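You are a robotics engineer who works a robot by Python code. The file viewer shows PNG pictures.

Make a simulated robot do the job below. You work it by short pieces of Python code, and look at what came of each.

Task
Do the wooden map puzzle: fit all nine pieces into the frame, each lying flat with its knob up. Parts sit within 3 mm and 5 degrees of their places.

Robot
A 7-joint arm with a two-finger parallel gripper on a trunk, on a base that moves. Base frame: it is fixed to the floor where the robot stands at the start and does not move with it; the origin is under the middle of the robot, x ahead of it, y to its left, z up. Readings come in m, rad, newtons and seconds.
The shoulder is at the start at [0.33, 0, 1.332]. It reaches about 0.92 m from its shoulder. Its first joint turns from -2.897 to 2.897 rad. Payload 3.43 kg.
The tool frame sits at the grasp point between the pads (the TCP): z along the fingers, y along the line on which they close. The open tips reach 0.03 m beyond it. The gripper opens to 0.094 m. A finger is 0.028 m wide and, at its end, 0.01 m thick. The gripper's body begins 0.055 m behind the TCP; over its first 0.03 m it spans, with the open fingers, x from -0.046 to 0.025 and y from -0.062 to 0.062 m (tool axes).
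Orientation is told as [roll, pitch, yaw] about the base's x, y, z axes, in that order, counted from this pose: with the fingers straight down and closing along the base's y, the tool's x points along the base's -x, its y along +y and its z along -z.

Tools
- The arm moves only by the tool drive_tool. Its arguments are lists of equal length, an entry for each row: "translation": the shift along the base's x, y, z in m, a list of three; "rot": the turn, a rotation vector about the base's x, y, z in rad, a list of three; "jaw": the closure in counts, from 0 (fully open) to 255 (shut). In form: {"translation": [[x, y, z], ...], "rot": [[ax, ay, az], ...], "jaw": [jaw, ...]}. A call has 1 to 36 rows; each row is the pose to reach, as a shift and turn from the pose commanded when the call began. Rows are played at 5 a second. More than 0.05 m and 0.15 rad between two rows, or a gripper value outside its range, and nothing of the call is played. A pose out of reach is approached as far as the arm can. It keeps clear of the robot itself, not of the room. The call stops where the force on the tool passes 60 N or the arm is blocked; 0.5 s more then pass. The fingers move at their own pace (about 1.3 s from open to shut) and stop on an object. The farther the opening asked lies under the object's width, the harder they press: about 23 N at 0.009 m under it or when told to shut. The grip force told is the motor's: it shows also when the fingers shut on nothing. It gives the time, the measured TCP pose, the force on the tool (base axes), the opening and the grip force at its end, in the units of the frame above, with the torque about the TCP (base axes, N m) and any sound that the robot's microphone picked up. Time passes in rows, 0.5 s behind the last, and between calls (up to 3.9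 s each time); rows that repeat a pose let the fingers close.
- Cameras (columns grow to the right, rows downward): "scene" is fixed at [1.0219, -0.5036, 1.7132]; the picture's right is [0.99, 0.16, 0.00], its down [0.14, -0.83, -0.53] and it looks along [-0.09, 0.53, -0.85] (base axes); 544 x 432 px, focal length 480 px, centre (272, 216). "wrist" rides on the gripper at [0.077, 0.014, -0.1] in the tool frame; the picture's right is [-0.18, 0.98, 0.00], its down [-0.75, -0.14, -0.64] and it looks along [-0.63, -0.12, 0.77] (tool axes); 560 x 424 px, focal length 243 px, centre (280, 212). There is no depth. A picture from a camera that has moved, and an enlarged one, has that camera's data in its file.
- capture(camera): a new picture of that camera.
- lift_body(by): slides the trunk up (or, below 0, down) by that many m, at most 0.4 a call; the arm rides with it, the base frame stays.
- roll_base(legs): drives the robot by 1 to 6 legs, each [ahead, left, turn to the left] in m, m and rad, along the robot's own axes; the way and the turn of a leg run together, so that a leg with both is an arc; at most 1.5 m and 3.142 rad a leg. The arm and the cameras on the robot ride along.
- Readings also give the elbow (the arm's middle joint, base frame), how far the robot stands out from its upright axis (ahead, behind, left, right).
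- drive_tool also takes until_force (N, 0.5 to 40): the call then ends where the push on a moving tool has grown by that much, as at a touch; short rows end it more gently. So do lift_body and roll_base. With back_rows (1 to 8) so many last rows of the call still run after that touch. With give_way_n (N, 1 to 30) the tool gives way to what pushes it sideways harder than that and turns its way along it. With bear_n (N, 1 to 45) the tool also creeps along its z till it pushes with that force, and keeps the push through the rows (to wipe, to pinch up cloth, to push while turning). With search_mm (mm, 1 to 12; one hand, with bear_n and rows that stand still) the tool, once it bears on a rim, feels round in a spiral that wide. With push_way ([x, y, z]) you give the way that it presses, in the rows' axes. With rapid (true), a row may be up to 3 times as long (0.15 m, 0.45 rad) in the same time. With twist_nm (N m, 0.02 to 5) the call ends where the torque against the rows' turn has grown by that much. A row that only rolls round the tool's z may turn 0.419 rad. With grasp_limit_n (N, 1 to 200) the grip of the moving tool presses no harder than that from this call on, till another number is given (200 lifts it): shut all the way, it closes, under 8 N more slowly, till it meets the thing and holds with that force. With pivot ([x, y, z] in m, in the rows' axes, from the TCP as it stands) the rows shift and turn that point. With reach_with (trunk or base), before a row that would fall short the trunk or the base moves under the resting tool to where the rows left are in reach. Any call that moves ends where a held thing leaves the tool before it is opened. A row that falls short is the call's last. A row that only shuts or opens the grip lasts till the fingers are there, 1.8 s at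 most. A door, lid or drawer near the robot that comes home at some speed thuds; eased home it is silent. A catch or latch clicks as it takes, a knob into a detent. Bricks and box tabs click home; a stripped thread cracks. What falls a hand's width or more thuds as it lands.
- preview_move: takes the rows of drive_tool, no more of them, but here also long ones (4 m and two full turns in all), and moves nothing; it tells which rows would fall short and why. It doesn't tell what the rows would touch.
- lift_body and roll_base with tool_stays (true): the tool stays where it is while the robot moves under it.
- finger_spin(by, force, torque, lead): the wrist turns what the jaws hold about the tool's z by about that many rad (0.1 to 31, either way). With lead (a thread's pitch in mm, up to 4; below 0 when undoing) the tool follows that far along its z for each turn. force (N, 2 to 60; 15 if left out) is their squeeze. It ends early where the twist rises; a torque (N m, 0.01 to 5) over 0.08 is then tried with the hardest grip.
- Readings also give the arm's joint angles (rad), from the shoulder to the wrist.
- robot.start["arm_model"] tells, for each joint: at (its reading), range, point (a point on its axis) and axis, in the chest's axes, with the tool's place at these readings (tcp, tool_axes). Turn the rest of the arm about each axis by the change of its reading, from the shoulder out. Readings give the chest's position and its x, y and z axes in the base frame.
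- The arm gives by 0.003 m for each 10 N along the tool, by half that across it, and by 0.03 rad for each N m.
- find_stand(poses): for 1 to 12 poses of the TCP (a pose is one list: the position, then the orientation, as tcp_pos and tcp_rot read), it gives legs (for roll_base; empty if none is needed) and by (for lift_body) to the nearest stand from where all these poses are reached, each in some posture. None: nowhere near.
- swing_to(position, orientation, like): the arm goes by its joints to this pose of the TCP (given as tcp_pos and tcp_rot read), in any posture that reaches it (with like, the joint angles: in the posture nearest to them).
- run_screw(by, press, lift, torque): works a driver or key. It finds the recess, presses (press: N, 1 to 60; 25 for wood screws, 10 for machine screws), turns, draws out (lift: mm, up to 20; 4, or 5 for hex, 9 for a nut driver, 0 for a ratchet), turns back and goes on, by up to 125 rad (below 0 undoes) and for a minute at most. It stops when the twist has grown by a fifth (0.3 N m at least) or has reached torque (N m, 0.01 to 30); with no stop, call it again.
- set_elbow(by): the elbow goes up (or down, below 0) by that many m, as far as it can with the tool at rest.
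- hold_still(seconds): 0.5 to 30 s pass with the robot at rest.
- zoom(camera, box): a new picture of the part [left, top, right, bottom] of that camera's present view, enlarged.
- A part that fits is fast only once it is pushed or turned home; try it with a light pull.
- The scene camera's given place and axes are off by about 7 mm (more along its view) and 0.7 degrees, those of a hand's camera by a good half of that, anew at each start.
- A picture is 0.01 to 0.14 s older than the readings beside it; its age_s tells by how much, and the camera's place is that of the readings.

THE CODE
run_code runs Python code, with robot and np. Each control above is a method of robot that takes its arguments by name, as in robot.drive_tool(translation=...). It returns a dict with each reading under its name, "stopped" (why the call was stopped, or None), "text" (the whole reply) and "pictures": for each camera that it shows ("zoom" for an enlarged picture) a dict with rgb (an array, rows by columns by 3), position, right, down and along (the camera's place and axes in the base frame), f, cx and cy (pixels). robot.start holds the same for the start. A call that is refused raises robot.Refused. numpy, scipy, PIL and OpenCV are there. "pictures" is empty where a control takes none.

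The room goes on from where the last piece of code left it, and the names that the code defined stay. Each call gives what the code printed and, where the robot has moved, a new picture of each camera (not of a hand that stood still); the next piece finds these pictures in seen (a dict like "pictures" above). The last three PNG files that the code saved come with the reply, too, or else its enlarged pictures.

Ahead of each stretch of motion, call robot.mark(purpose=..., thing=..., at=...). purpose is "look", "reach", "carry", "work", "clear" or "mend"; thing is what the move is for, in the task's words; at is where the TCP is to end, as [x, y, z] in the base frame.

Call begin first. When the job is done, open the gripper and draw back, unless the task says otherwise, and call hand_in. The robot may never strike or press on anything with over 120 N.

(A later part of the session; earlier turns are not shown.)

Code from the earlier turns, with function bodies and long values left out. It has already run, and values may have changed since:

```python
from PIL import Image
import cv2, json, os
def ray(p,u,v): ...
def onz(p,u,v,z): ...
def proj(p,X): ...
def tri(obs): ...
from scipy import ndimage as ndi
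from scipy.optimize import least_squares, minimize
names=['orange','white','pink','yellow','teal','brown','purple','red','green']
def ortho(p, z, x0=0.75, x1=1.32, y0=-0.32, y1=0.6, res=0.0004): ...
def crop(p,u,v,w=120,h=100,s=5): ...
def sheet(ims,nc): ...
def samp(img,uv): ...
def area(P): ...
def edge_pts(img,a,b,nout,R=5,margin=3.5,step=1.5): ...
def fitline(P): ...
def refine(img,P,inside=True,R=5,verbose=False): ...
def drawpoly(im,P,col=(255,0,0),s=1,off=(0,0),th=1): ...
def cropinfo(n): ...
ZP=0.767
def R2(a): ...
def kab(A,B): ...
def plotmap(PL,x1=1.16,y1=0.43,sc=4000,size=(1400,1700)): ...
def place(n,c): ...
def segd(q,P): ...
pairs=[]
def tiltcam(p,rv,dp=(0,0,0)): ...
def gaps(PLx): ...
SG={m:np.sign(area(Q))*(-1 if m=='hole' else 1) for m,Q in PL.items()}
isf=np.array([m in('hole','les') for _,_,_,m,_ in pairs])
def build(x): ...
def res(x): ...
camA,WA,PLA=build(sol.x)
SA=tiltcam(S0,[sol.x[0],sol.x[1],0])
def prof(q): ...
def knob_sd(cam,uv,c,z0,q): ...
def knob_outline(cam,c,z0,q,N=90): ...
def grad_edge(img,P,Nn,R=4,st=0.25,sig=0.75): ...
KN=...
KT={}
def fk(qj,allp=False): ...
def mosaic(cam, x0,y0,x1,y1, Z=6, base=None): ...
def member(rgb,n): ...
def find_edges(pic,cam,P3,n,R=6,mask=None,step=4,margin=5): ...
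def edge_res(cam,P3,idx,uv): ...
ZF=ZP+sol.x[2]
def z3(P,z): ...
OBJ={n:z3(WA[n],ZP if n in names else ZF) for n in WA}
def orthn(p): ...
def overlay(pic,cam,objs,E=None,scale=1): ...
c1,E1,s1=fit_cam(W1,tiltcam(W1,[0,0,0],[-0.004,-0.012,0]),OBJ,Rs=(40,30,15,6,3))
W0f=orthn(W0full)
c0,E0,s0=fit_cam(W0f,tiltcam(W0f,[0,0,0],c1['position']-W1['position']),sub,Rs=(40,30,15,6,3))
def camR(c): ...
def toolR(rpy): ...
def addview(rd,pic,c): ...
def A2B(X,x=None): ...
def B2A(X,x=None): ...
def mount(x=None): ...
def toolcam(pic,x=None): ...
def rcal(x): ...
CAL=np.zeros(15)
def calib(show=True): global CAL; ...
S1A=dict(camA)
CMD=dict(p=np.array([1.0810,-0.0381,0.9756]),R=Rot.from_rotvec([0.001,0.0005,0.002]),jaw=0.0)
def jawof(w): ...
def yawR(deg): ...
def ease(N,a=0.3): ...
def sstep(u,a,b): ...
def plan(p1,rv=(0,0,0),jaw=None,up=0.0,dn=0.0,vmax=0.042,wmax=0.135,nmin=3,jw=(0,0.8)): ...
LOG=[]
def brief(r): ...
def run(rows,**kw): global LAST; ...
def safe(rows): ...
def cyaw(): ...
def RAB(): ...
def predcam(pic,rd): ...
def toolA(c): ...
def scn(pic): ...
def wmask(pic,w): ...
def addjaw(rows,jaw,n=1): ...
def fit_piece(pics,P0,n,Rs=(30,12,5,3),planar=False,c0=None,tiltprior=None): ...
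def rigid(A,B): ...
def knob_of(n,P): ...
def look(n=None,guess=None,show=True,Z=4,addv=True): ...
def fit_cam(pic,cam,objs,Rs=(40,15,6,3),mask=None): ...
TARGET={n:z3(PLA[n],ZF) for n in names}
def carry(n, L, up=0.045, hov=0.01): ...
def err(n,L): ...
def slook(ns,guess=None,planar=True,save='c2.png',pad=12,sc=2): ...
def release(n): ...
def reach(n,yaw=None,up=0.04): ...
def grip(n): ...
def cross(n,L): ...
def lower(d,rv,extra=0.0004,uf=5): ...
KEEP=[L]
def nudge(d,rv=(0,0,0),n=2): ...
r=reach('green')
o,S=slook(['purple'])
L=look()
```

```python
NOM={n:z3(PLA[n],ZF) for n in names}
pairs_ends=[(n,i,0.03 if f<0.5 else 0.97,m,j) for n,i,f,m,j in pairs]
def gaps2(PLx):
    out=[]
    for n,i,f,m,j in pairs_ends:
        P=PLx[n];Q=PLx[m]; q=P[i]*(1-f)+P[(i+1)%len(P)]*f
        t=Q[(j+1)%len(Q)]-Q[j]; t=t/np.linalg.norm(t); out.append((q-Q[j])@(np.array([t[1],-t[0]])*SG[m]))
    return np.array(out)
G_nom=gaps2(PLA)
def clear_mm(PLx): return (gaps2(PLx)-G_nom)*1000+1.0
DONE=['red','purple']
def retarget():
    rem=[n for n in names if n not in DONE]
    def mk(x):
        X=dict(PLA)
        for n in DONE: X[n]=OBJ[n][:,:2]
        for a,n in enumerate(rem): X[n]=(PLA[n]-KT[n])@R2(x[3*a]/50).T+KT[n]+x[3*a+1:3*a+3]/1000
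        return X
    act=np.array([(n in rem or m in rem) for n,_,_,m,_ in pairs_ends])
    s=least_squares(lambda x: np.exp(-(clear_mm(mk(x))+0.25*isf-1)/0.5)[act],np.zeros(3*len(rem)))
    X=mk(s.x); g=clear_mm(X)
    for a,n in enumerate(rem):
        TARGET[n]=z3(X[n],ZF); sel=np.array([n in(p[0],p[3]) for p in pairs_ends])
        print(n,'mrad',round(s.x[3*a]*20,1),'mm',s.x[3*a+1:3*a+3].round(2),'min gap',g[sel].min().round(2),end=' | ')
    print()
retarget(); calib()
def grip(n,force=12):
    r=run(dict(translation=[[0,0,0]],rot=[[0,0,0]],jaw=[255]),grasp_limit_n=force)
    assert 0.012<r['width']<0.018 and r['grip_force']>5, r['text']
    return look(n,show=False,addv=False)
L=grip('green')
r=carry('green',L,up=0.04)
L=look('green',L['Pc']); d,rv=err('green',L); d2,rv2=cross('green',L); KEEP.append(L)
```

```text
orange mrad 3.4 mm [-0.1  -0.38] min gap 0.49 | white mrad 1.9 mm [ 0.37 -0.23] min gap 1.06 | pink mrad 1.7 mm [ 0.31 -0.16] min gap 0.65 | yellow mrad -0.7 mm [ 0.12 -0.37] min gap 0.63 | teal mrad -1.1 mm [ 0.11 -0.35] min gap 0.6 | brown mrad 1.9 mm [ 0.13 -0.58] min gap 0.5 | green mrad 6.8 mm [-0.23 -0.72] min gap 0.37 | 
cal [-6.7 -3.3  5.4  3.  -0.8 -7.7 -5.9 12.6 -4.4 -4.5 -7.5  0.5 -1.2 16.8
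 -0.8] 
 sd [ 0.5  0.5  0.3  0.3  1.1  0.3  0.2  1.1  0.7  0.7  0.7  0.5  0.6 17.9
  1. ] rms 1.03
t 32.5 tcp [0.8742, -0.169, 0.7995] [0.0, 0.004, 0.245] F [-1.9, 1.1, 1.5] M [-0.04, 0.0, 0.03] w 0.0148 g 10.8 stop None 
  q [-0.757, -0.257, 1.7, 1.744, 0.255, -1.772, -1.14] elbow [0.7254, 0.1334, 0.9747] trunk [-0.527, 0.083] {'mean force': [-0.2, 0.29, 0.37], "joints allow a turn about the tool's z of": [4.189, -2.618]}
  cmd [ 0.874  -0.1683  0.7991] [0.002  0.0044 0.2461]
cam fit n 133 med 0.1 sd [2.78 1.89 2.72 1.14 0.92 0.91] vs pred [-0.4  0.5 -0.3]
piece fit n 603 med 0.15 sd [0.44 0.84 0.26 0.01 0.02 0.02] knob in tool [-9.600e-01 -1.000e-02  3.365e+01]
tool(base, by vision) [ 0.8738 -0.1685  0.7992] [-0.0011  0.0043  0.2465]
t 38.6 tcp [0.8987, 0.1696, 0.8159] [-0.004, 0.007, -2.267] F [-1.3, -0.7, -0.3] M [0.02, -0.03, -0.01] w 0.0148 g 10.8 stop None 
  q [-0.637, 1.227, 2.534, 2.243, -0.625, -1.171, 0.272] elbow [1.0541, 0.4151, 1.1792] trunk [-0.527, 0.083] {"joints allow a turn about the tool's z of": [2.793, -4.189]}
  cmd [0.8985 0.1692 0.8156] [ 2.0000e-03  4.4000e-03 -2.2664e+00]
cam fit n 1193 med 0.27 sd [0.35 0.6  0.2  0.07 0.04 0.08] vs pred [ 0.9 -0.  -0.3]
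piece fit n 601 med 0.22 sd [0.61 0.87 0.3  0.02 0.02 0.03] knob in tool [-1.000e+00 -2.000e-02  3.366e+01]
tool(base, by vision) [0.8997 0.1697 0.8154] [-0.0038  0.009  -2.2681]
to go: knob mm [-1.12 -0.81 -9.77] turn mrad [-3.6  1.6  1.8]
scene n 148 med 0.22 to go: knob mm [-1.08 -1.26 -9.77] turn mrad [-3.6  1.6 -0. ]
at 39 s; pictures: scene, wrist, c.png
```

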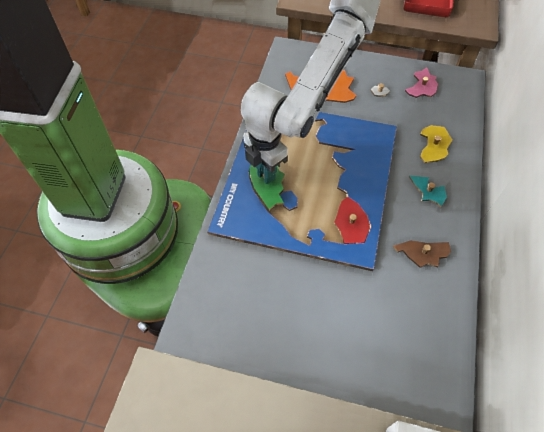

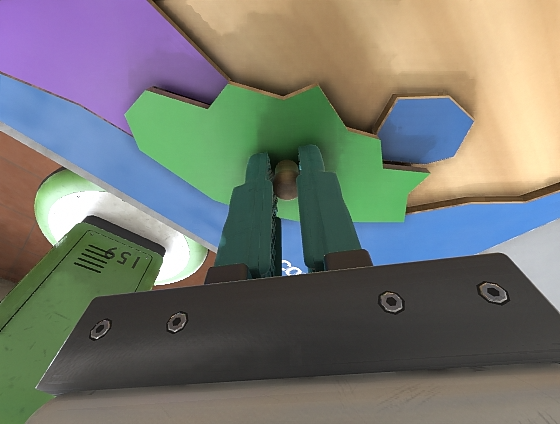

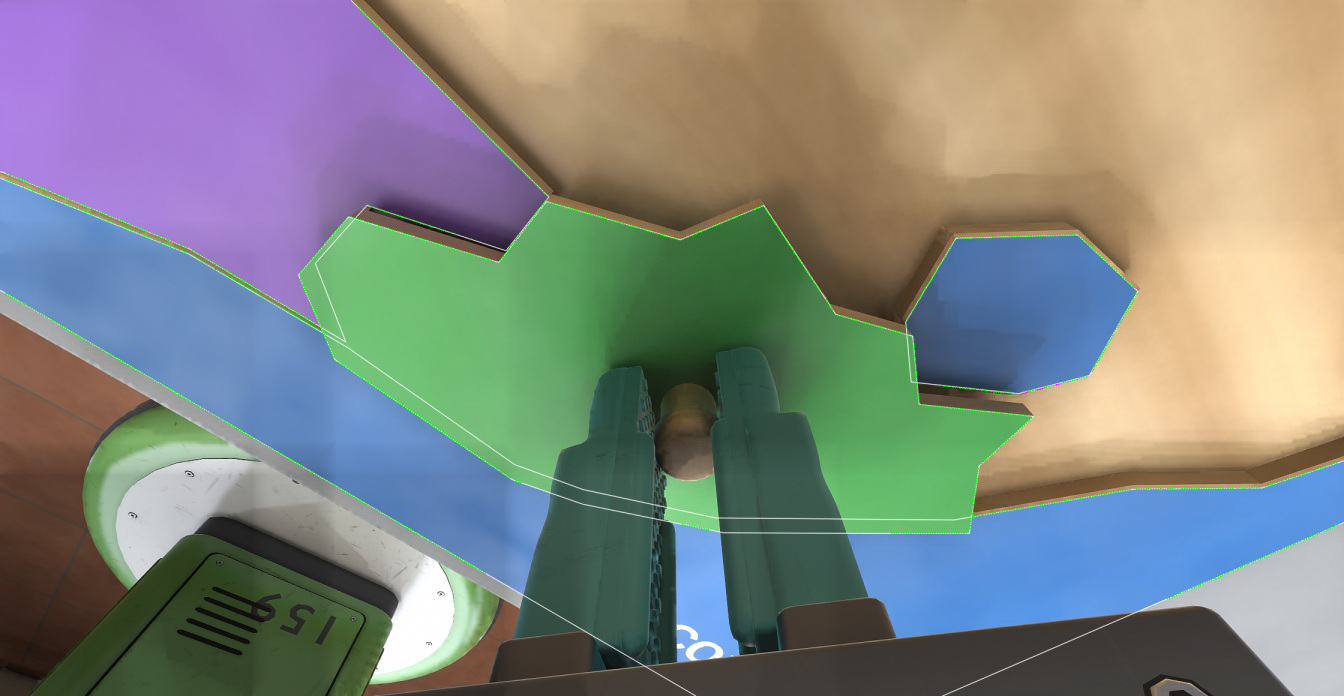

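```python
def align(d,rv,to=0.0072):
    dd=RAB()@(d+np.cross(rv,[0,0,0.034]))*(1+CAL[0]); dd[2]=min(0,d[2]+to)
    return nudge(dd,rv,n=2)
def meas(n,L,addv=False):
    L=look(n,L['Pc'],addv=addv); d,rv=err(n,L); d2,rv2=cross(n,L); KEEP.append(L)
    dm=np.array([(d[0]+d2[0])/2,0.6*d[1]+0.4*d2[1],d[2]]); rm=np.array([rv[0],rv[1],0.6*rv[2]+0.4*rv2[2]])
    X=dict(PLA); X.update({m:OBJ[m][:,:2] for m in DONE}); X[n]=L['P'][:,:2]; g=clear_mm(X)
    print('min gaps',{m:float(g[sel].min().round(2)) for m in DONE+['hole','les'] for sel in [np.array([{p[0],p[3]}=={n,m} for p in pairs_ends])] if sel.any()})
    return L,dm,rm
r=align(np.array([-0.0011,-0.00095,d[2]]),np.array([-0.002,0.001,0.001]))
L,d,rv=meas('green',L)
```

```text
t 39.3 tcp [0.8966, 0.1693, 0.8128] [0.005, 0.001, -2.267] F [-0.4, -0.7, -0.7] M [0.03, -0.01, -0.01] w 0.0148 g 11.4 stop None 
  q [-0.642, 1.222, 2.541, 2.239, -0.613, -1.162, 0.271] elbow [1.0569, 0.4191, 1.1786] trunk [-0.527, 0.083] {"joints allow a turn about the tool's z of": [2.793, -4.189]}
  cmd [0.8974 0.1683 0.813 ] [ 2.5000e-03  2.2000e-03 -2.2654e+00]
cam fit n 1280 med 0.27 sd [0.26 0.38 0.15 0.05 0.04 0.04] vs pred [ 1.9 -0.3  0.1]
piece fit n 599 med 0.23 sd [0.61 0.87 0.31 0.02 0.02 0.03] knob in tool [-1.000e+00 -3.000e-02  3.365e+01]
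tool(base, by vision) [0.8985 0.1694 0.8127] [ 0.0038  0.0044 -2.2683]
to go: knob mm [-0.06 -0.16 -7.06] turn mrad [4.8 4.6 2.1]
scene n 145 med 0.24 to go: knob mm [-0.37 -0.63 -7.06] turn mrad [4.8 4.6 0.2]
min gaps {'purple': 0.38, 'hole': 0.53, 'les': 0.78}
at 39 s; pictures: scene, wrist, c.png
```

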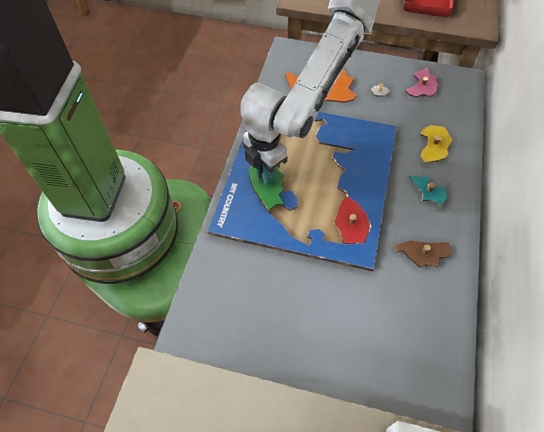

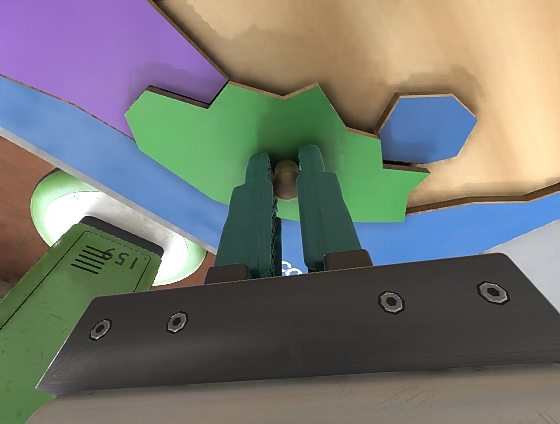

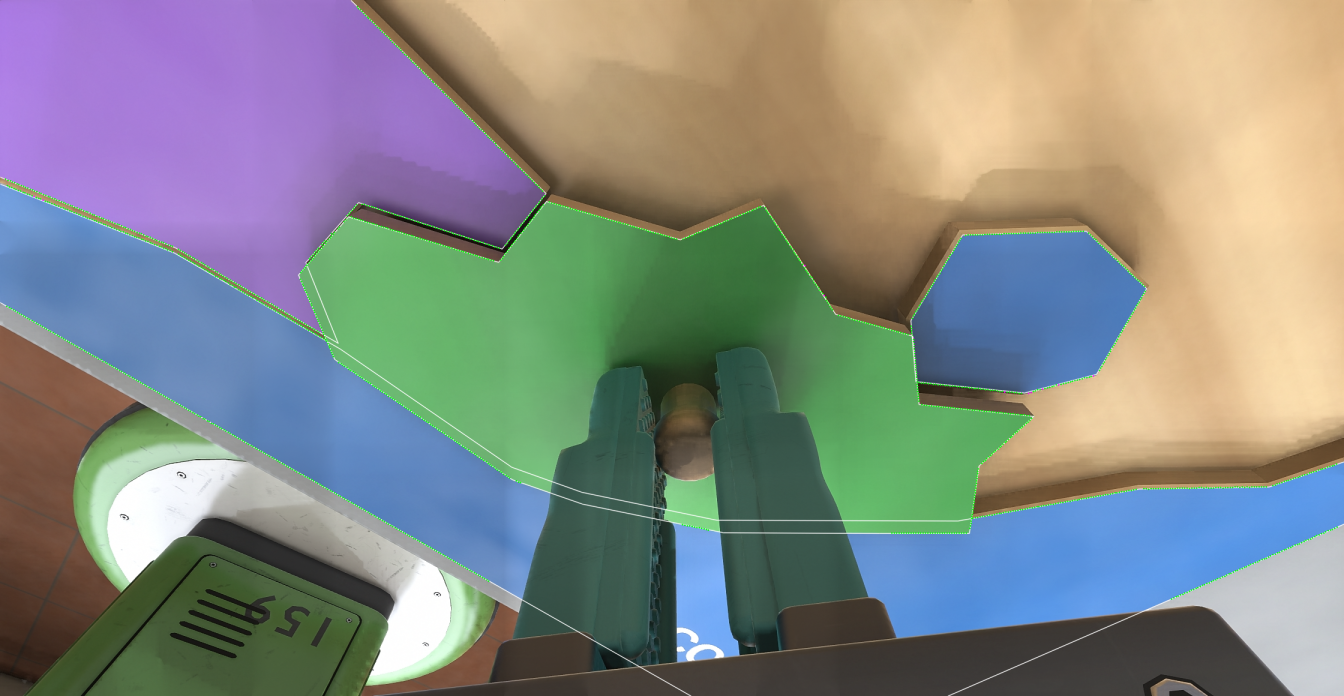

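```python
def lower(d,rv,extra=0.0003,uf=5):
    d=RAB()@(d+np.cross(rv,[0,0,0.034]))*(1+CAL[0])
    f=np.array([0.1,0.25,0.5,0.75,0.93,1.0]) if d[2]<-0.008 else np.array([0.12,0.45,0.82,1.0]); g=np.ones(len(f)); g[0]=0.9
    tr=np.c_[g*d[0],g*d[1],f*(d[2]-extra)]; ro=g[:,None]*rv
    return run(dict(translation=tr.tolist(),rot=ro.tolist(),jaw=[255]*len(f)),until_force=uf)
r=lower(d,rv*[0,0,1])
L,d,rv=meas('green',L)
```

```text
t 40.4 tcp [0.8971, 0.1677, 0.8056] [0.005, 0.0, -2.267] F [0.3, -0.1, -0.6] M [0.0, -0.02, 0.03] w 0.0148 g 10.7 stop None 
  q [-0.637, 1.21, 2.546, 2.218, -0.606, -1.154, 0.274] elbow [1.0534, 0.4142, 1.1709] trunk [-0.527, 0.083] {"joints allow a turn about the tool's z of": [2.793, -4.189]}
  cmd [0.8972 0.168  0.8057] [ 2.500e-03  2.200e-03 -2.264e+00]
cam fit n 1465 med 0.3 sd [0.24 0.33 0.14 0.04 0.04 0.04] vs pred [1.2 0.  0.3]
piece fit n 583 med 0.2 sd [0.61 0.89 0.31 0.02 0.02 0.03] knob in tool [-0.91 -0.05 33.64]
tool(base, by vision) [0.8983 0.1681 0.8056] [ 0.003   0.0035 -2.2684]
to go: knob mm [0.16 1.   0.05] turn mrad [-1.   5.6  2.5]
scene n 146 med 0.18 to go: knob mm [0.1  0.69 0.05] turn mrad [-1.   5.6  0.7]
min gaps {'purple': 0.99, 'hole': -0.34, 'les': 0.38}
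at 40 s; pictures: scene, wrist, c.png
```

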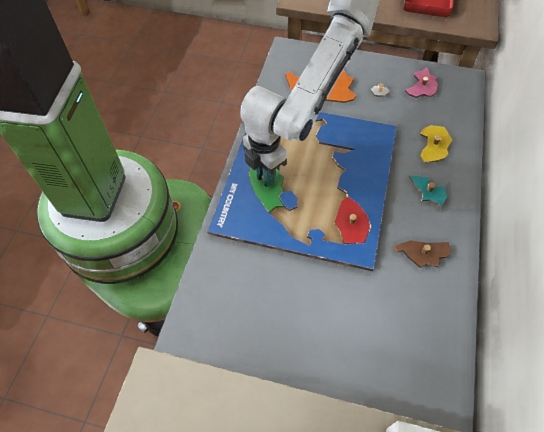

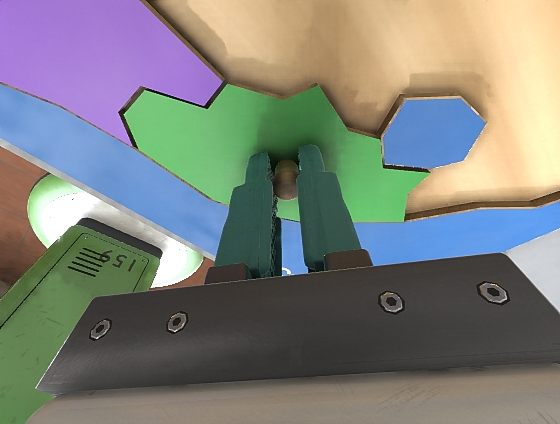

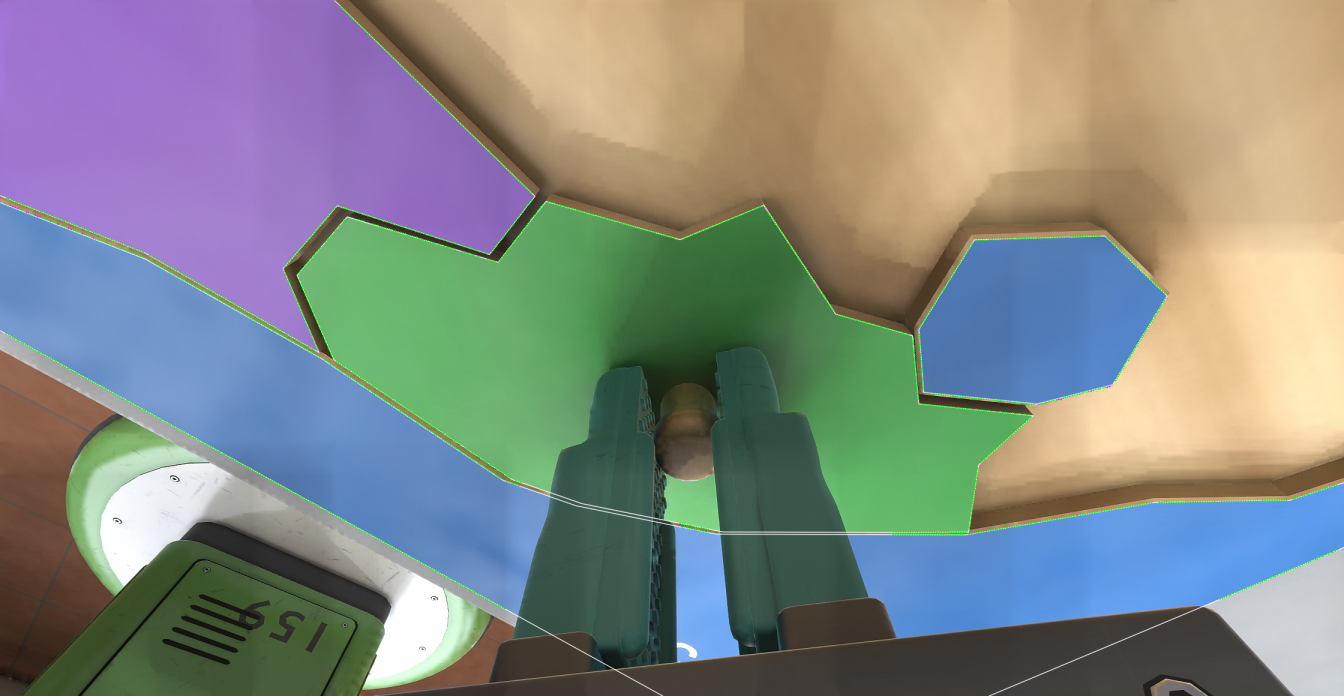

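```python
r=nudge([0.0003,0.0012,0],[0,0,0.0])
L,d,rv=meas('green',L)
```

```text
t 40.9 tcp [0.8978, 0.1696, 0.8046] [0.005, 0.0, -2.267] F [0.7, -0.6, 1.1] M [0.0, -0.01, 0.0] w 0.0148 g 10.3 stop None 
  q [-0.639, 1.21, 2.548, 2.218, -0.606, -1.152, 0.274] elbow [1.0557, 0.4139, 1.1734] trunk [-0.527, 0.083] {"joints allow a turn about the tool's z of": [2.793, -4.189]}
  cmd [0.8975 0.1692 0.8057] [ 2.500e-03  2.200e-03 -2.264e+00]
cam fit n 1467 med 0.29 sd [0.24 0.33 0.14 0.04 0.04 0.04] vs pred [ 0.4 -1.1  1.1]
piece fit n 575 med 0.2 sd [0.61 0.89 0.31 0.02 0.02 0.03] knob in tool [-0.95 -0.08 33.62]
tool(base, by vision) [0.8982 0.1689 0.8055] [ 0.0027  0.0035 -2.268 ]
to go: knob mm [0.32 0.24 0.16] turn mrad [-0.8  1.8  1.8]
scene n 146 med 0.16 to go: knob mm [0.21 0.27 0.16] turn mrad [-0.8  1.8 -0.2]
min gaps {'purple': 0.9, 'hole': 0.01, 'les': 0.89}
at 41 s; pictures: scene, wrist, c.png
```

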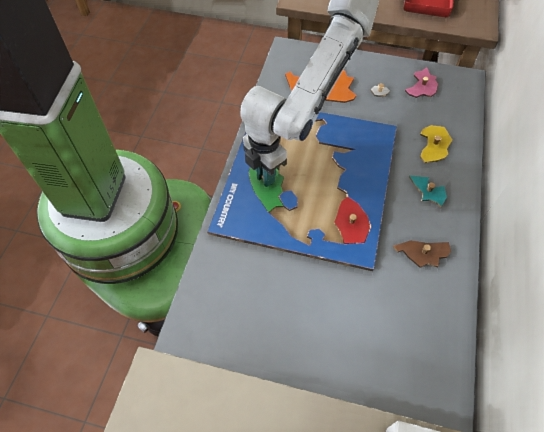

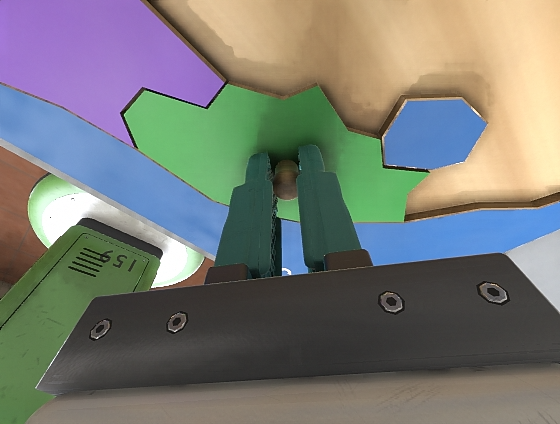

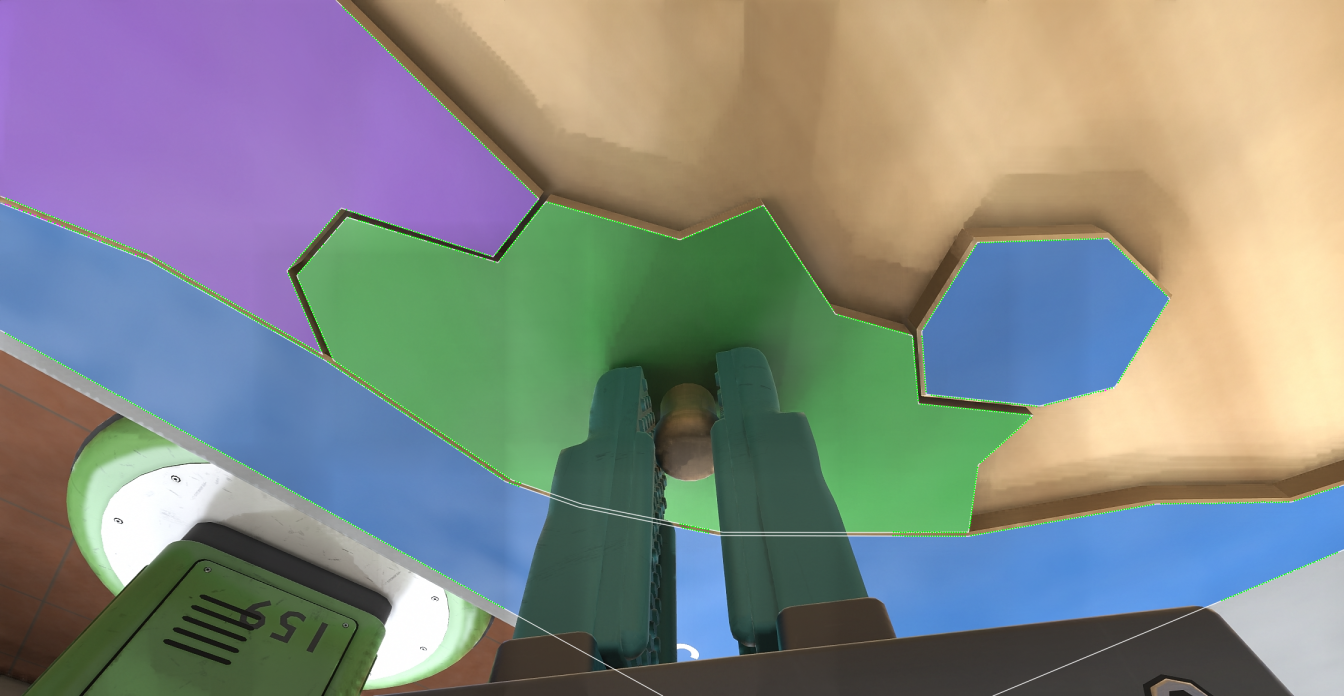

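```python
for p_,R_,rd in LOG: 
    qj=np.array(rd['joint angles']); pts=fk(qj,True)[2]; axs=fk(qj,True)[3]
    print(np.round(rd['tcp_pos'],3), 'ahead of tcp',round(rd['stands out'][0]+0.443-rd['tcp_pos'][0],3),'forearm heading',round(np.arctan2(axs[4][1],axs[4][0]),2),'yaw',rd['tcp_rot'][2])
print('wall foot',[A2B(onz(c1,u/0.85,v/0.85,0.0)).round(3) for u,v in [(165,486),(283,477)]])
print('table back',[A2B(onz(c1,u/0.85,v/0.85,0.761)).round(3) for u,v in [(680,893),(1380,855),(1900,825)]])
```

```text
[ 1.049 -0.144  0.83 ] ahead of tcp 0.108 forearm heading -1.44 yaw 0.354
[ 1.051 -0.143  0.8  ] ahead of tcp 0.109 forearm heading -1.39 yaw 0.354
[1.11  0.087 0.814] ahead of tcp 0.107 forearm heading -1.09 yaw 0.6
[1.109 0.086 0.806] ahead of tcp 0.108 forearm heading -1.09 yaw 0.6
[1.11  0.086 0.806] ahead of tcp 0.108 forearm heading -1.09 yaw 0.6
[ 1.188 -0.133  0.8  ] ahead of tcp 0.107 forearm heading -1.04 yaw 0.6
[ 1.188 -0.133  0.8  ] ahead of tcp 0.107 forearm heading -1.04 yaw 0.6
[0.88  0.333 0.816] ahead of tcp 0.119 forearm heading -0.93 yaw 0.25
[0.882 0.331 0.804] ahead of tcp 0.117 forearm heading -0.92 yaw 0.251
[0.882 0.332 0.806] ahead of tcp 0.118 forearm heading -0.91 yaw 0.251
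[0.882 0.332 0.805] ahead of tcp 0.117 forearm heading -0.91 yaw 0.246
[ 0.874 -0.169  0.799] ahead of tcp 0.125 forearm heading -0.9 yaw 0.245
[ 0.874 -0.169  0.8  ] ahead of tcp 0.125 forearm heading -0.89 yaw 0.245
[0.899 0.17  0.816] ahead of tcp 0.242 forearm heading -2.0 yaw -2.267
[0.897 0.169 0.813] ahead of tcp 0.242 forearm heading -2.0 yaw -2.267
[0.897 0.168 0.806] ahead of tcp 0.241 forearm heading -1.99 yaw -2.267
[0.898 0.17  0.805] ahead of tcp 0.24 forearm heading -1.99 yaw -2.267
wall foot [array([ 1.292, -1.15 ,  0.004]), array([ 1.309, -0.986,  0.004])]
table back [array([ 1.362, -0.251,  0.76 ]), array([1.4  , 0.144, 0.761]), array([1.425, 0.416, 0.761])]
at 41 s; pictures: none, as the robot has not moved
```

```python
print('wall foot W0',A2B(onz(c0,868/3*4,597/3*4,0.0)).round(3))
for uv,tcp in [((272.5,243),(0.874,-0.169)),((473,252),(1.187,-0.133)),((423,140),(1.11,0.086)),((393,262),(1.051,-0.143))]:
    print('forearm end',(A2B(onz(SA,*uv,1.005))[:2]-tcp).round(3))
for z in (1.07,1.09,1.11): print('camera tip',(A2B(onz(S1A,77,175,z))[:2]-[1.081,-0.038]).round(3),'box',(A2B(onz(S1A,617,280,z))[:2]-[1.081,-0.038]).round(3))
Image.fromarray(mosaic('scene',400,0,544,120,Z=6)['rgb']).save('c.png')
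Image.fromarray(cv2.resize(W0f['rgb'][700:900,1080:1260],None,fx=4,fy=4)).save('c2.png')
```

```text
wall foot W0 [ 1.363 -0.347  0.004]
forearm end [0.087 0.049]
forearm end [0.102 0.047]
forearm end [0.099 0.058]
forearm end [0.109 0.018]
camera tip [-0.103  0.026] box [0.046 0.014]
camera tip [-0.102  0.011] box [ 0.043 -0.001]
camera tip [-0.1   -0.004] box [ 0.04  -0.016]
at 41 s; pictures: c.png, c2.png
```

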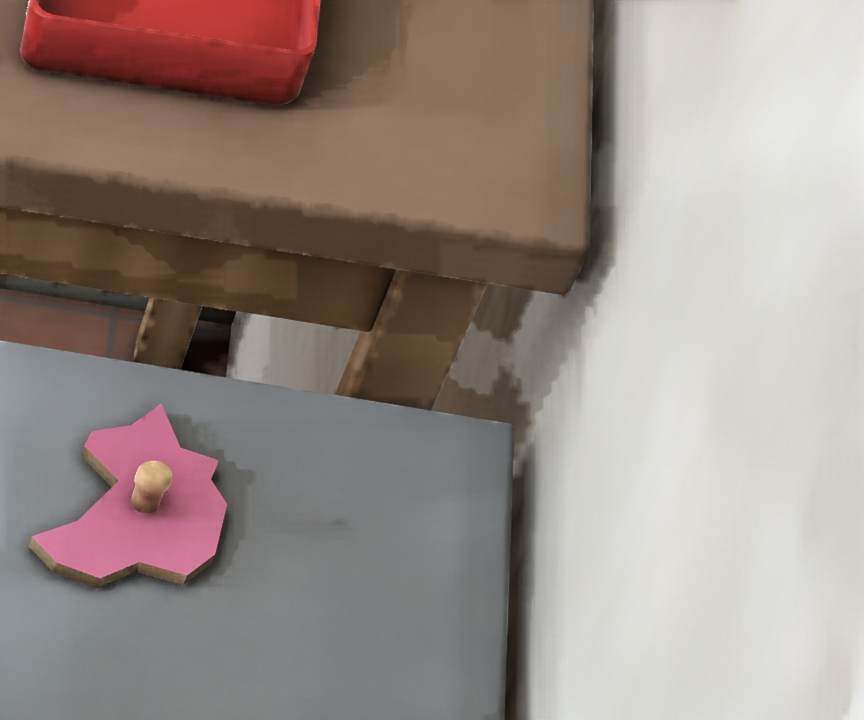

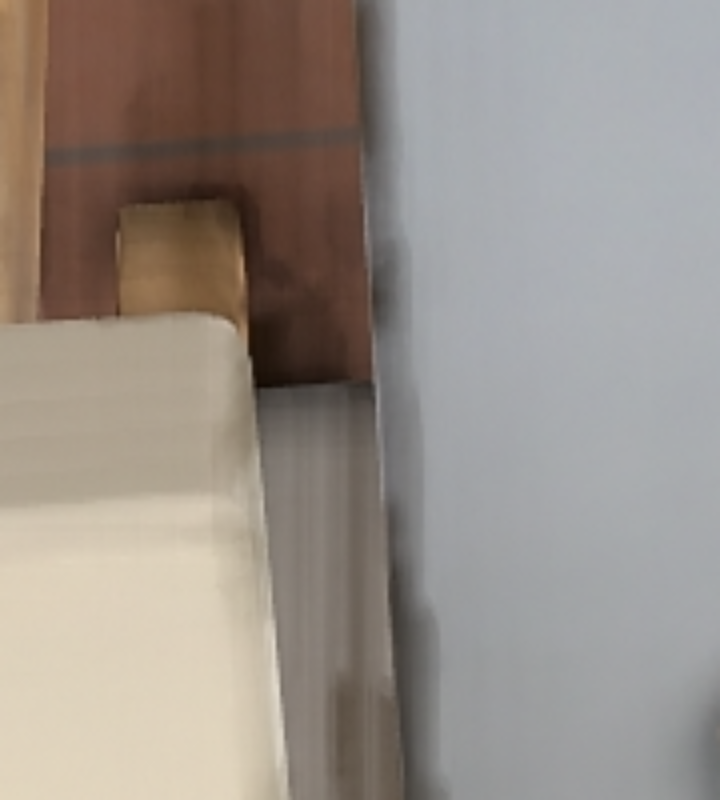

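```python
r=nudge([0.0001,0.0008,0],[0,0,0.0],n=1)
r=release('green'); assert r['width']>0.025
r=reach('brown'); print(r['stands out'][0]+0.443)
DONE.append('green')
o,S=slook(['purple','green'],sc=1.5); OBJ.update(o); retarget()
L=look(); print('knob in tool',(L['Rt'].T@(np.r_[KN['brown'],ZP]-L['pt'])*1000).round(2))
```

```text
t 41.3 tcp [0.8963, 0.1696, 0.8058] [0.005, 0.0, -2.267] F [0.8, -0.5, 0.3] M [0.02, 0.06, 0.01] w 0.0148 g 10.9 stop None 
  q [-0.641, 1.211, 2.552, 2.22, -0.604, -1.15, 0.274] elbow [1.0558, 0.4137, 1.1747] trunk [-0.527, 0.083] {"joints allow a turn about the tool's z of": [2.793, -4.189]}
  cmd [0.8976 0.17   0.8057] [ 2.500e-03  2.200e-03 -2.264e+00]
t 42.1 tcp [0.8967, 0.1702, 0.8045] [0.005, 0.0, -2.267] F [0.0, -0.3, 0.4] M [-0.01, 0.05, 0.03] w 0.0301 g 0.0 stop None 
  q [-0.642, 1.213, 2.552, 2.218, -0.602, -1.148, 0.274] elbow [1.0558, 0.4137, 1.1747] trunk [-0.527, 0.083] {'mean force': [-0.38, -0.14, 0.72], "joints allow a turn about the tool's z of": [2.793, -4.189]}
  cmd [0.8976 0.17   0.8057] [ 2.500e-03  2.200e-03 -2.264e+00]
t 46.0 tcp [1.273, 0.0397, 0.8002] [0.005, 0.0, -2.267] F [-0.3, -0.5, 0.5] M [-0.03, -0.01, 0.02] w 0.0301 g 0.1 stop None 
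  q [-0.188, 1.223, 2.059, 0.951, -1.545, -0.977, 1.41] elbow [1.1126, 0.2601, 1.1917] trunk [-0.527, 0.083] {"joints allow a turn about the tool's z of": [1.571, -4.363]}
  cmd [1.2737 0.0372 0.8002] [ 2.500e-03  2.200e-03 -2.264e+00]
1.3800000000000001
scene: frame moved mm [0.23 0.04 0.  ] mrad 1.1 233
scene purple n 218 med 0.1 to go: knob mm [ 0.55 -0.1   0.  ] turn mrad [ 0.  -0.   2.9]
scene green n 204 med 0.19 to go: knob mm [ 0.3  -1.93  0.  ] turn mrad [-0.   0.   0.6]
orange mrad 0.1 mm [0.21 0.43] min gap 0.51 | white mrad 0.7 mm [ 0.25 -0.03] min gap 1.12 | pink mrad -0.6 mm [0.31 0.15] min gap 0.68 | yellow mrad -3.6 mm [0.09 0.18] min gap 0.92 | teal mrad -0.9 mm [-0.05 -0.25] min gap 0.71 | brown mrad -0.7 mm [-0.28 -0.06] min gap 0.72 | 
cam fit n 617 med 0.14 sd [0.46 0.35 0.26 0.05 0.07 0.06] vs pred [ 1.6 -1.1  1.3]
tool(base, by vision) [1.2747 0.039  0.8013] [ 0.0029  0.0037 -2.2672]
knob in tool [-2.04  0.36 35.1 ]
at 46 s; pictures: scene, wrist, c2.png, c.png
```

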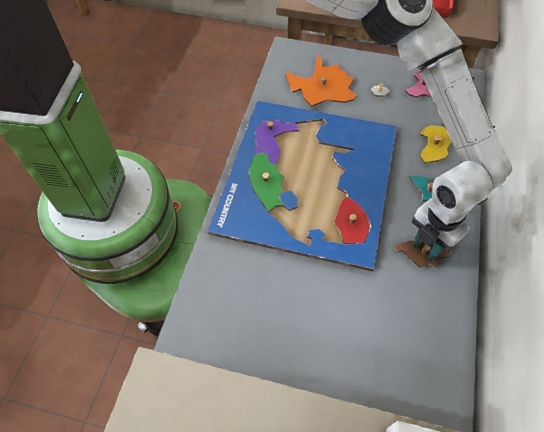

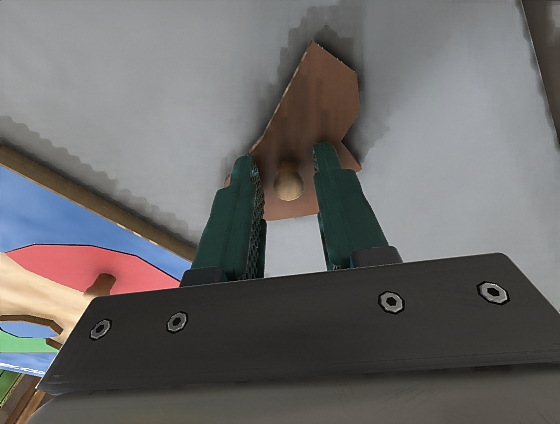

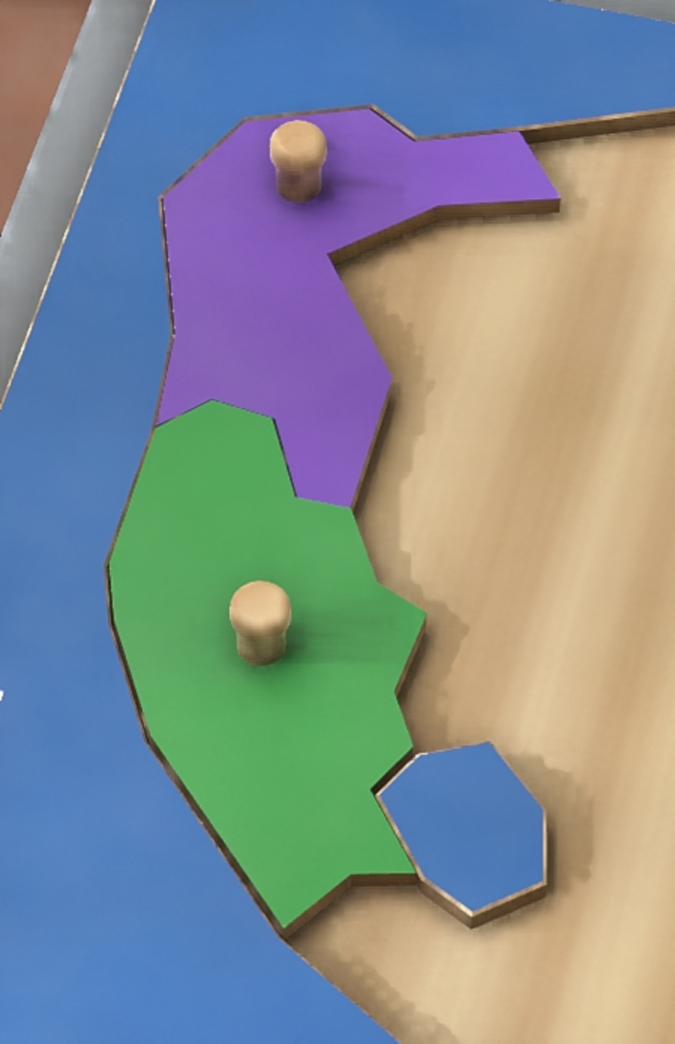

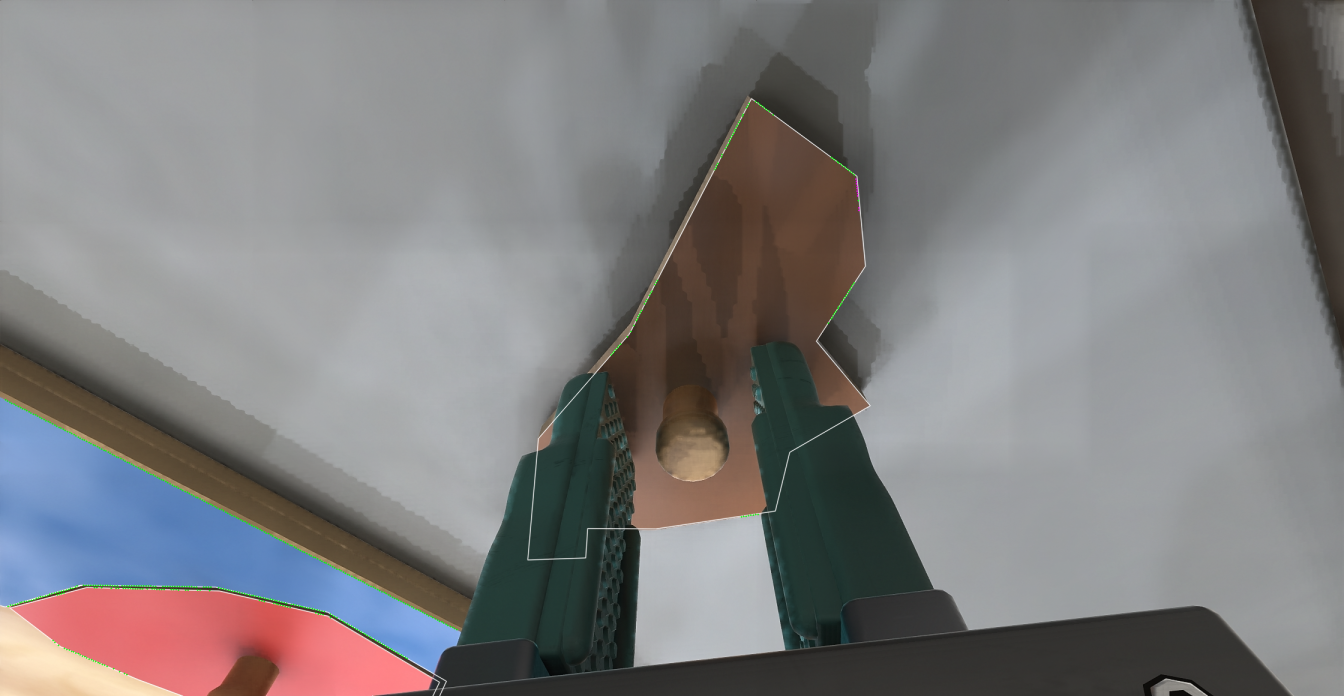

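```python
im=L['W']['rgb']
for u,v in [(760,130),(700,220),(840,250),(700,505),(850,400),(548,430),(690,212),(640,310),(720,153)]:
    px=im[int(v/0.6),int(u/0.6)]; print((u,v),px,cv2.cvtColor(px[None,None].astype(np.float32)/255,cv2.COLOR_RGB2HSV).round(2))
_member=member
def member(rgb,n):
    if n!='brown': return _member(rgb,n)
    hsv=cv2.cvtColor(rgb.astype(np.float32)/255,cv2.COLOR_RGB2HSV); h,s,v=hsv[...,0],hsv[...,1],hsv[...,2]
    return (h>10)&(h<27)&(s>0.27)&(v>0.15)&(v<0.85)
r=run(dict(translation=[[0,0,-0.0005]],rot=[[0,0,0]],jaw=[255]),grasp_limit_n=12) if False else None
L=grip('brown')
Image.fromarray(overlay(L['W'],L['c'],{'brown':L['P']},L['E'],0.6)).save('c.png')
```

```text
(760, 130) [104  76  59] [[[22.67  0.43  0.41]]]
(700, 220) [74 56 47] [[[20.    0.36  0.29]]]
(840, 250) [95 69 56] [[[20.    0.41  0.37]]]
(700, 505) [151 111  92] [[[19.32  0.39  0.59]]]
(850, 400) [127  94  74] [[[22.64  0.42  0.5 ]]]
(548, 430) [155 122 105] [[[20.4   0.32  0.61]]]
(690, 212) [126 112  95] [[[32.9   0.25  0.49]]]
(640, 310) [141 123 104] [[[30.81  0.26  0.55]]]
(720, 153) [119 106  90] [[[33.1   0.24  0.47]]]
t 47.4 tcp [1.273, 0.0394, 0.8002] [0.003, 0.0, -2.267] F [0.5, 0.4, 0.8] M [0.0, 0.01, -0.02] w 0.015 g 10.5 stop None 
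  q [-0.188, 1.223, 2.058, 0.951, -1.545, -0.979, 1.412] elbow [1.1163, 0.2601, 1.1875] trunk [-0.527, 0.083] {'mean force': [0.35, -0.19, -0.09], "joints allow a turn about the tool's z of": [1.571, -4.363]}
  cmd [1.2737 0.0372 0.8002] [ 2.500e-03  2.200e-03 -2.264e+00]
cam fit n 501 med 0.12 sd [2.96 1.44 3.89 0.46 1.08 0.63] vs pred [ 0.9 -2.2  0.5]
piece fit n 311 med 0.2 sd [5.33 1.98 0.64 0.02 0.06 0.18] knob in tool [-2.04 -0.15 34.14]
tool(base, by vision) [1.2737 0.038  0.8004] [-4.0000e-04  4.6000e-03 -2.2718e+00]
at 47 s; pictures: scene, wrist, c.png
```

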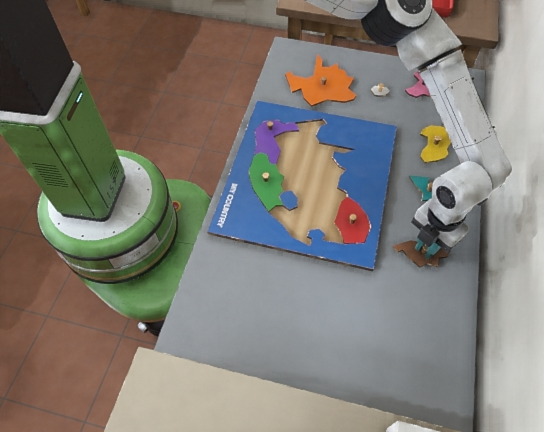

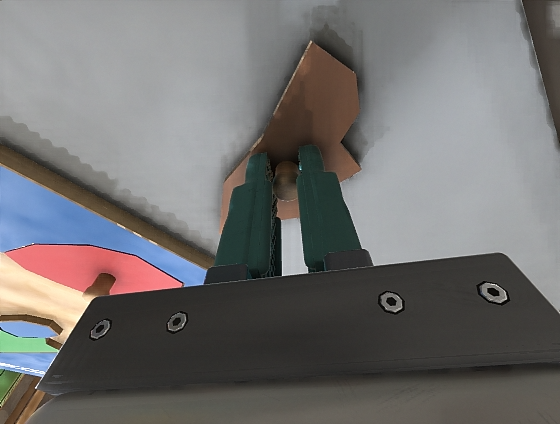

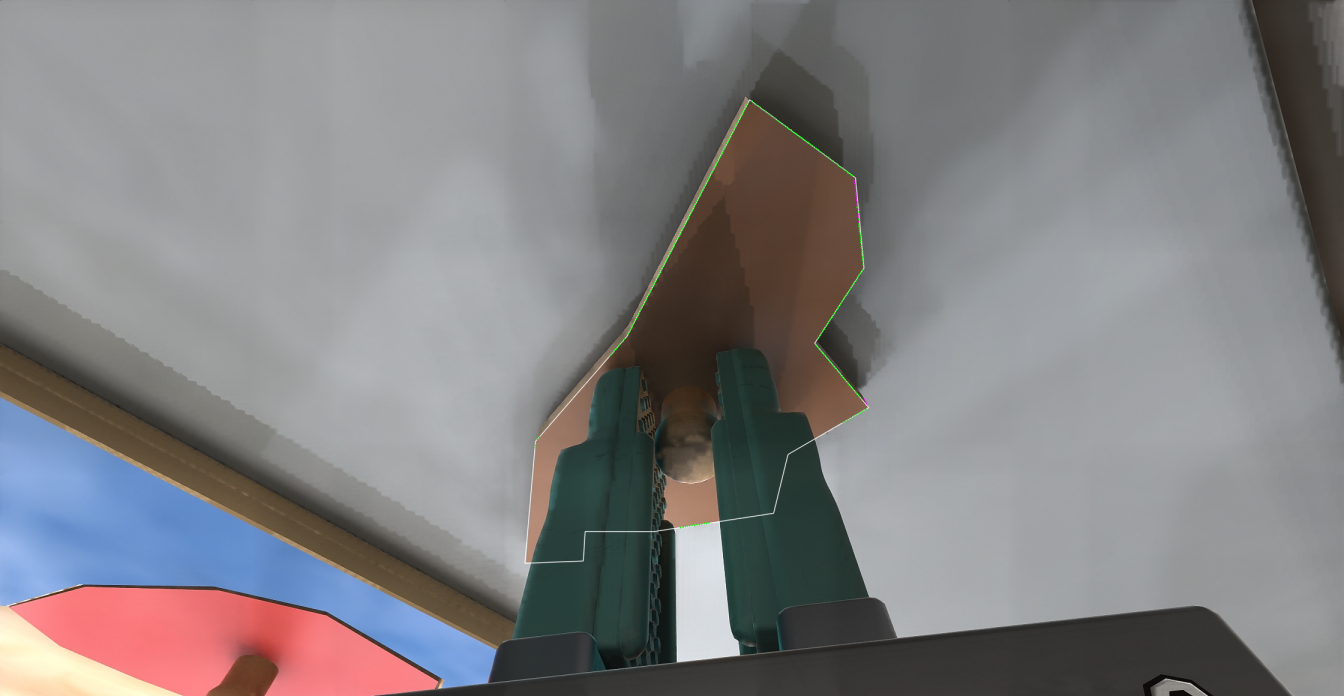

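```python
_wmask=wmask
def finger_mask(W,w):
    hsv=cv2.cvtColor(W['rgb'].astype(np.float32)/255,cv2.COLOR_RGB2HSV)
    m=(abs(hsv[...,0]-176)<22)&(hsv[...,1]>0.15)&_wmask(W,w); m=ndi.binary_fill_holes(ndi.binary_closing(ndi.binary_opening(m,iterations=1),iterations=4)).astype(np.uint8)
    cv2.fillPoly(m,[(np.array([(100,293),(203,281),(206,265),(365,247),(374,259),(505,250),(560,305),(560,424),(20,424)])*4).astype(np.int32)],1)
    cv2.circle(m,(1146,720),85,1,-1)
    return cv2.dilate(m,np.ones((15,15),np.uint8))>0
FM=finger_mask(KEEP[0]['W'],0.0148)
def wmask(pic,w): return FM if (w<0.017 and pic['rgb'].shape[:2]==FM.shape) else _wmask(pic,w)
P,Ep,sp=fit_piece([(L['W'],L['c'],FM)],L['P'],'brown',Rs=(8,4,3)); L['P']=P; L['Pc']=(P-L['c']['position'])@camR(L['c'])
print(len(sp.fun),(L['Rt'].T@(knob_of('brown',P)-L['pt'])*1000).round(2))
calib()
r=carry('brown',L,up=0.05)
L,d,rv=meas('brown',L,addv=True)
```

```text
398 [-2.1  -0.07 34.41]
cal [-6.8 -3.3  4.9  2.9 -0.6 -7.4 -5.6 12.1 -3.9 -3.5 -7.4 -0.1 -0.5 23.8
 -0.7] 
 sd [ 0.5  0.5  0.2  0.2  1.1  0.2  0.1  1.   0.4  0.4  0.6  0.4  0.4 17.4
  1. ] rms 1.01
t 52.9 tcp [0.9746, 0.0623, 0.8151] [0.006, 0.003, 0.044] F [0.0, -0.9, 0.4] M [0.02, -0.01, 0.0] w 0.015 g 10.8 stop None 
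  q [-0.555, 1.044, 2.178, 1.984, -0.826, -1.325, -1.738] elbow [1.0522, 0.3681, 1.1281] trunk [-0.527, 0.083] {"joints allow a turn about the tool's z of": [5.236, -2.269]}
  cmd [0.9753 0.0636 0.8164] [0.0025 0.0022 0.0438]
cam fit n 1288 med 0.18 sd [0.22 0.29 0.16 0.04 0.04 0.02] vs pred [-0.   0.9  0.8]
piece fit n 414 med 0.19 sd [1.45 2.89 0.43 0.03 0.02 0.07] knob in tool [-1.550e+00  1.000e-02  3.357e+01]
tool(base, by vision) [0.9745 0.0633 0.8159] [0.0071 0.0033 0.0429]
to go: knob mm [ 0.92  0.27 -9.89] turn mrad [ 5.6 -5.   1.9]
scene n 124 med 0.18 to go: knob mm [ 0.74 -0.34 -9.89] turn mrad [ 5.6 -5.  -0.8]
min gaps {'green': 1.0, 'hole': -0.21, 'les': 0.58}
at 53 s; pictures: scene, wrist, c.png
```

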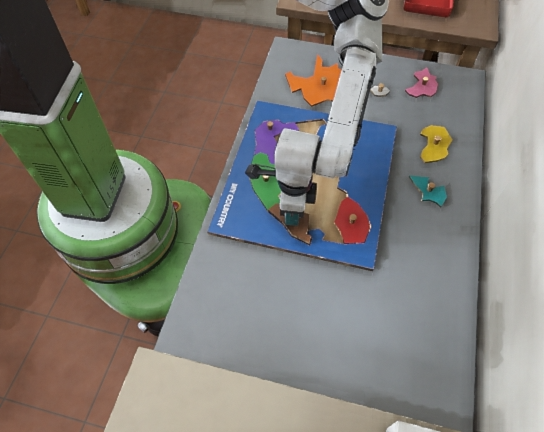

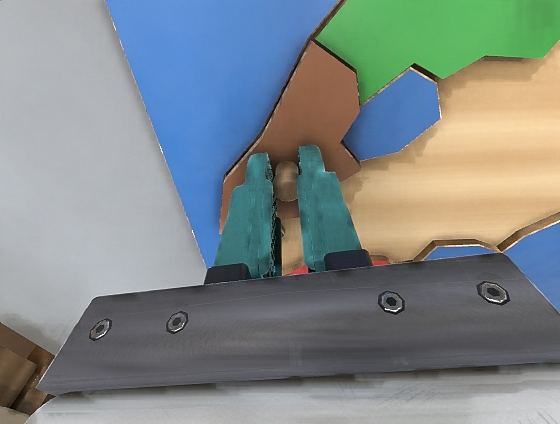

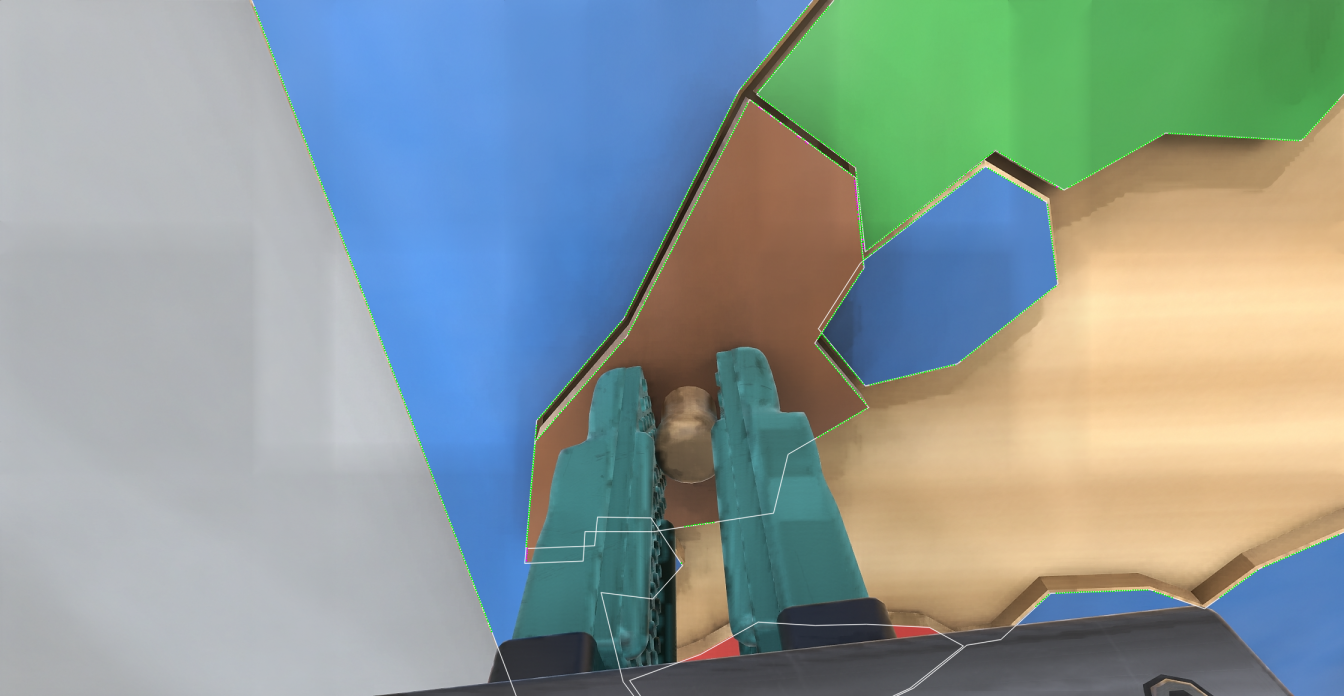

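```python
r=lower(np.array([0.00075,0.0,-0.0098]),np.array([0,0,0.0005]))
L,d,rv=meas('brown',L)
```

```text
t 54.5 tcp [0.9771, 0.0637, 0.8057] [0.006, 0.003, 0.044] F [-0.4, 0.2, 0.5] M [0.0, 0.02, -0.02] w 0.015 g 10.5 stop None 
  q [-0.557, 1.031, 2.189, 1.958, -0.815, -1.307, -1.726] elbow [1.0493, 0.3683, 1.1227] trunk [-0.527, 0.083] {"joints allow a turn about the tool's z of": [5.236, -2.269]}
  cmd [0.9761 0.0636 0.8063] [0.0025 0.0022 0.0443]
cam fit n 1293 med 0.22 sd [0.23 0.35 0.16 0.04 0.04 0.03] vs pred [-1.6 -0.2  0.7]
piece fit n 380 med 0.36 sd [3.08 3.24 0.6  0.02 0.02 0.1 ] knob in tool [-1.5  -0.05 34.36]
tool(base, by vision) [0.9754 0.0634 0.8064] [0.0065 0.0035 0.0418]
to go: knob mm [0.1  0.25 0.47] turn mrad [-31.9  16.3   1.1]
scene n 121 med 0.37 to go: knob mm [0.04 1.05 0.47] turn mrad [-31.9  16.2  -5.4]
min gaps {'green': 1.65, 'hole': 0.47, 'les': 1.05}
at 55 s; pictures: scene, wrist, c.png
```

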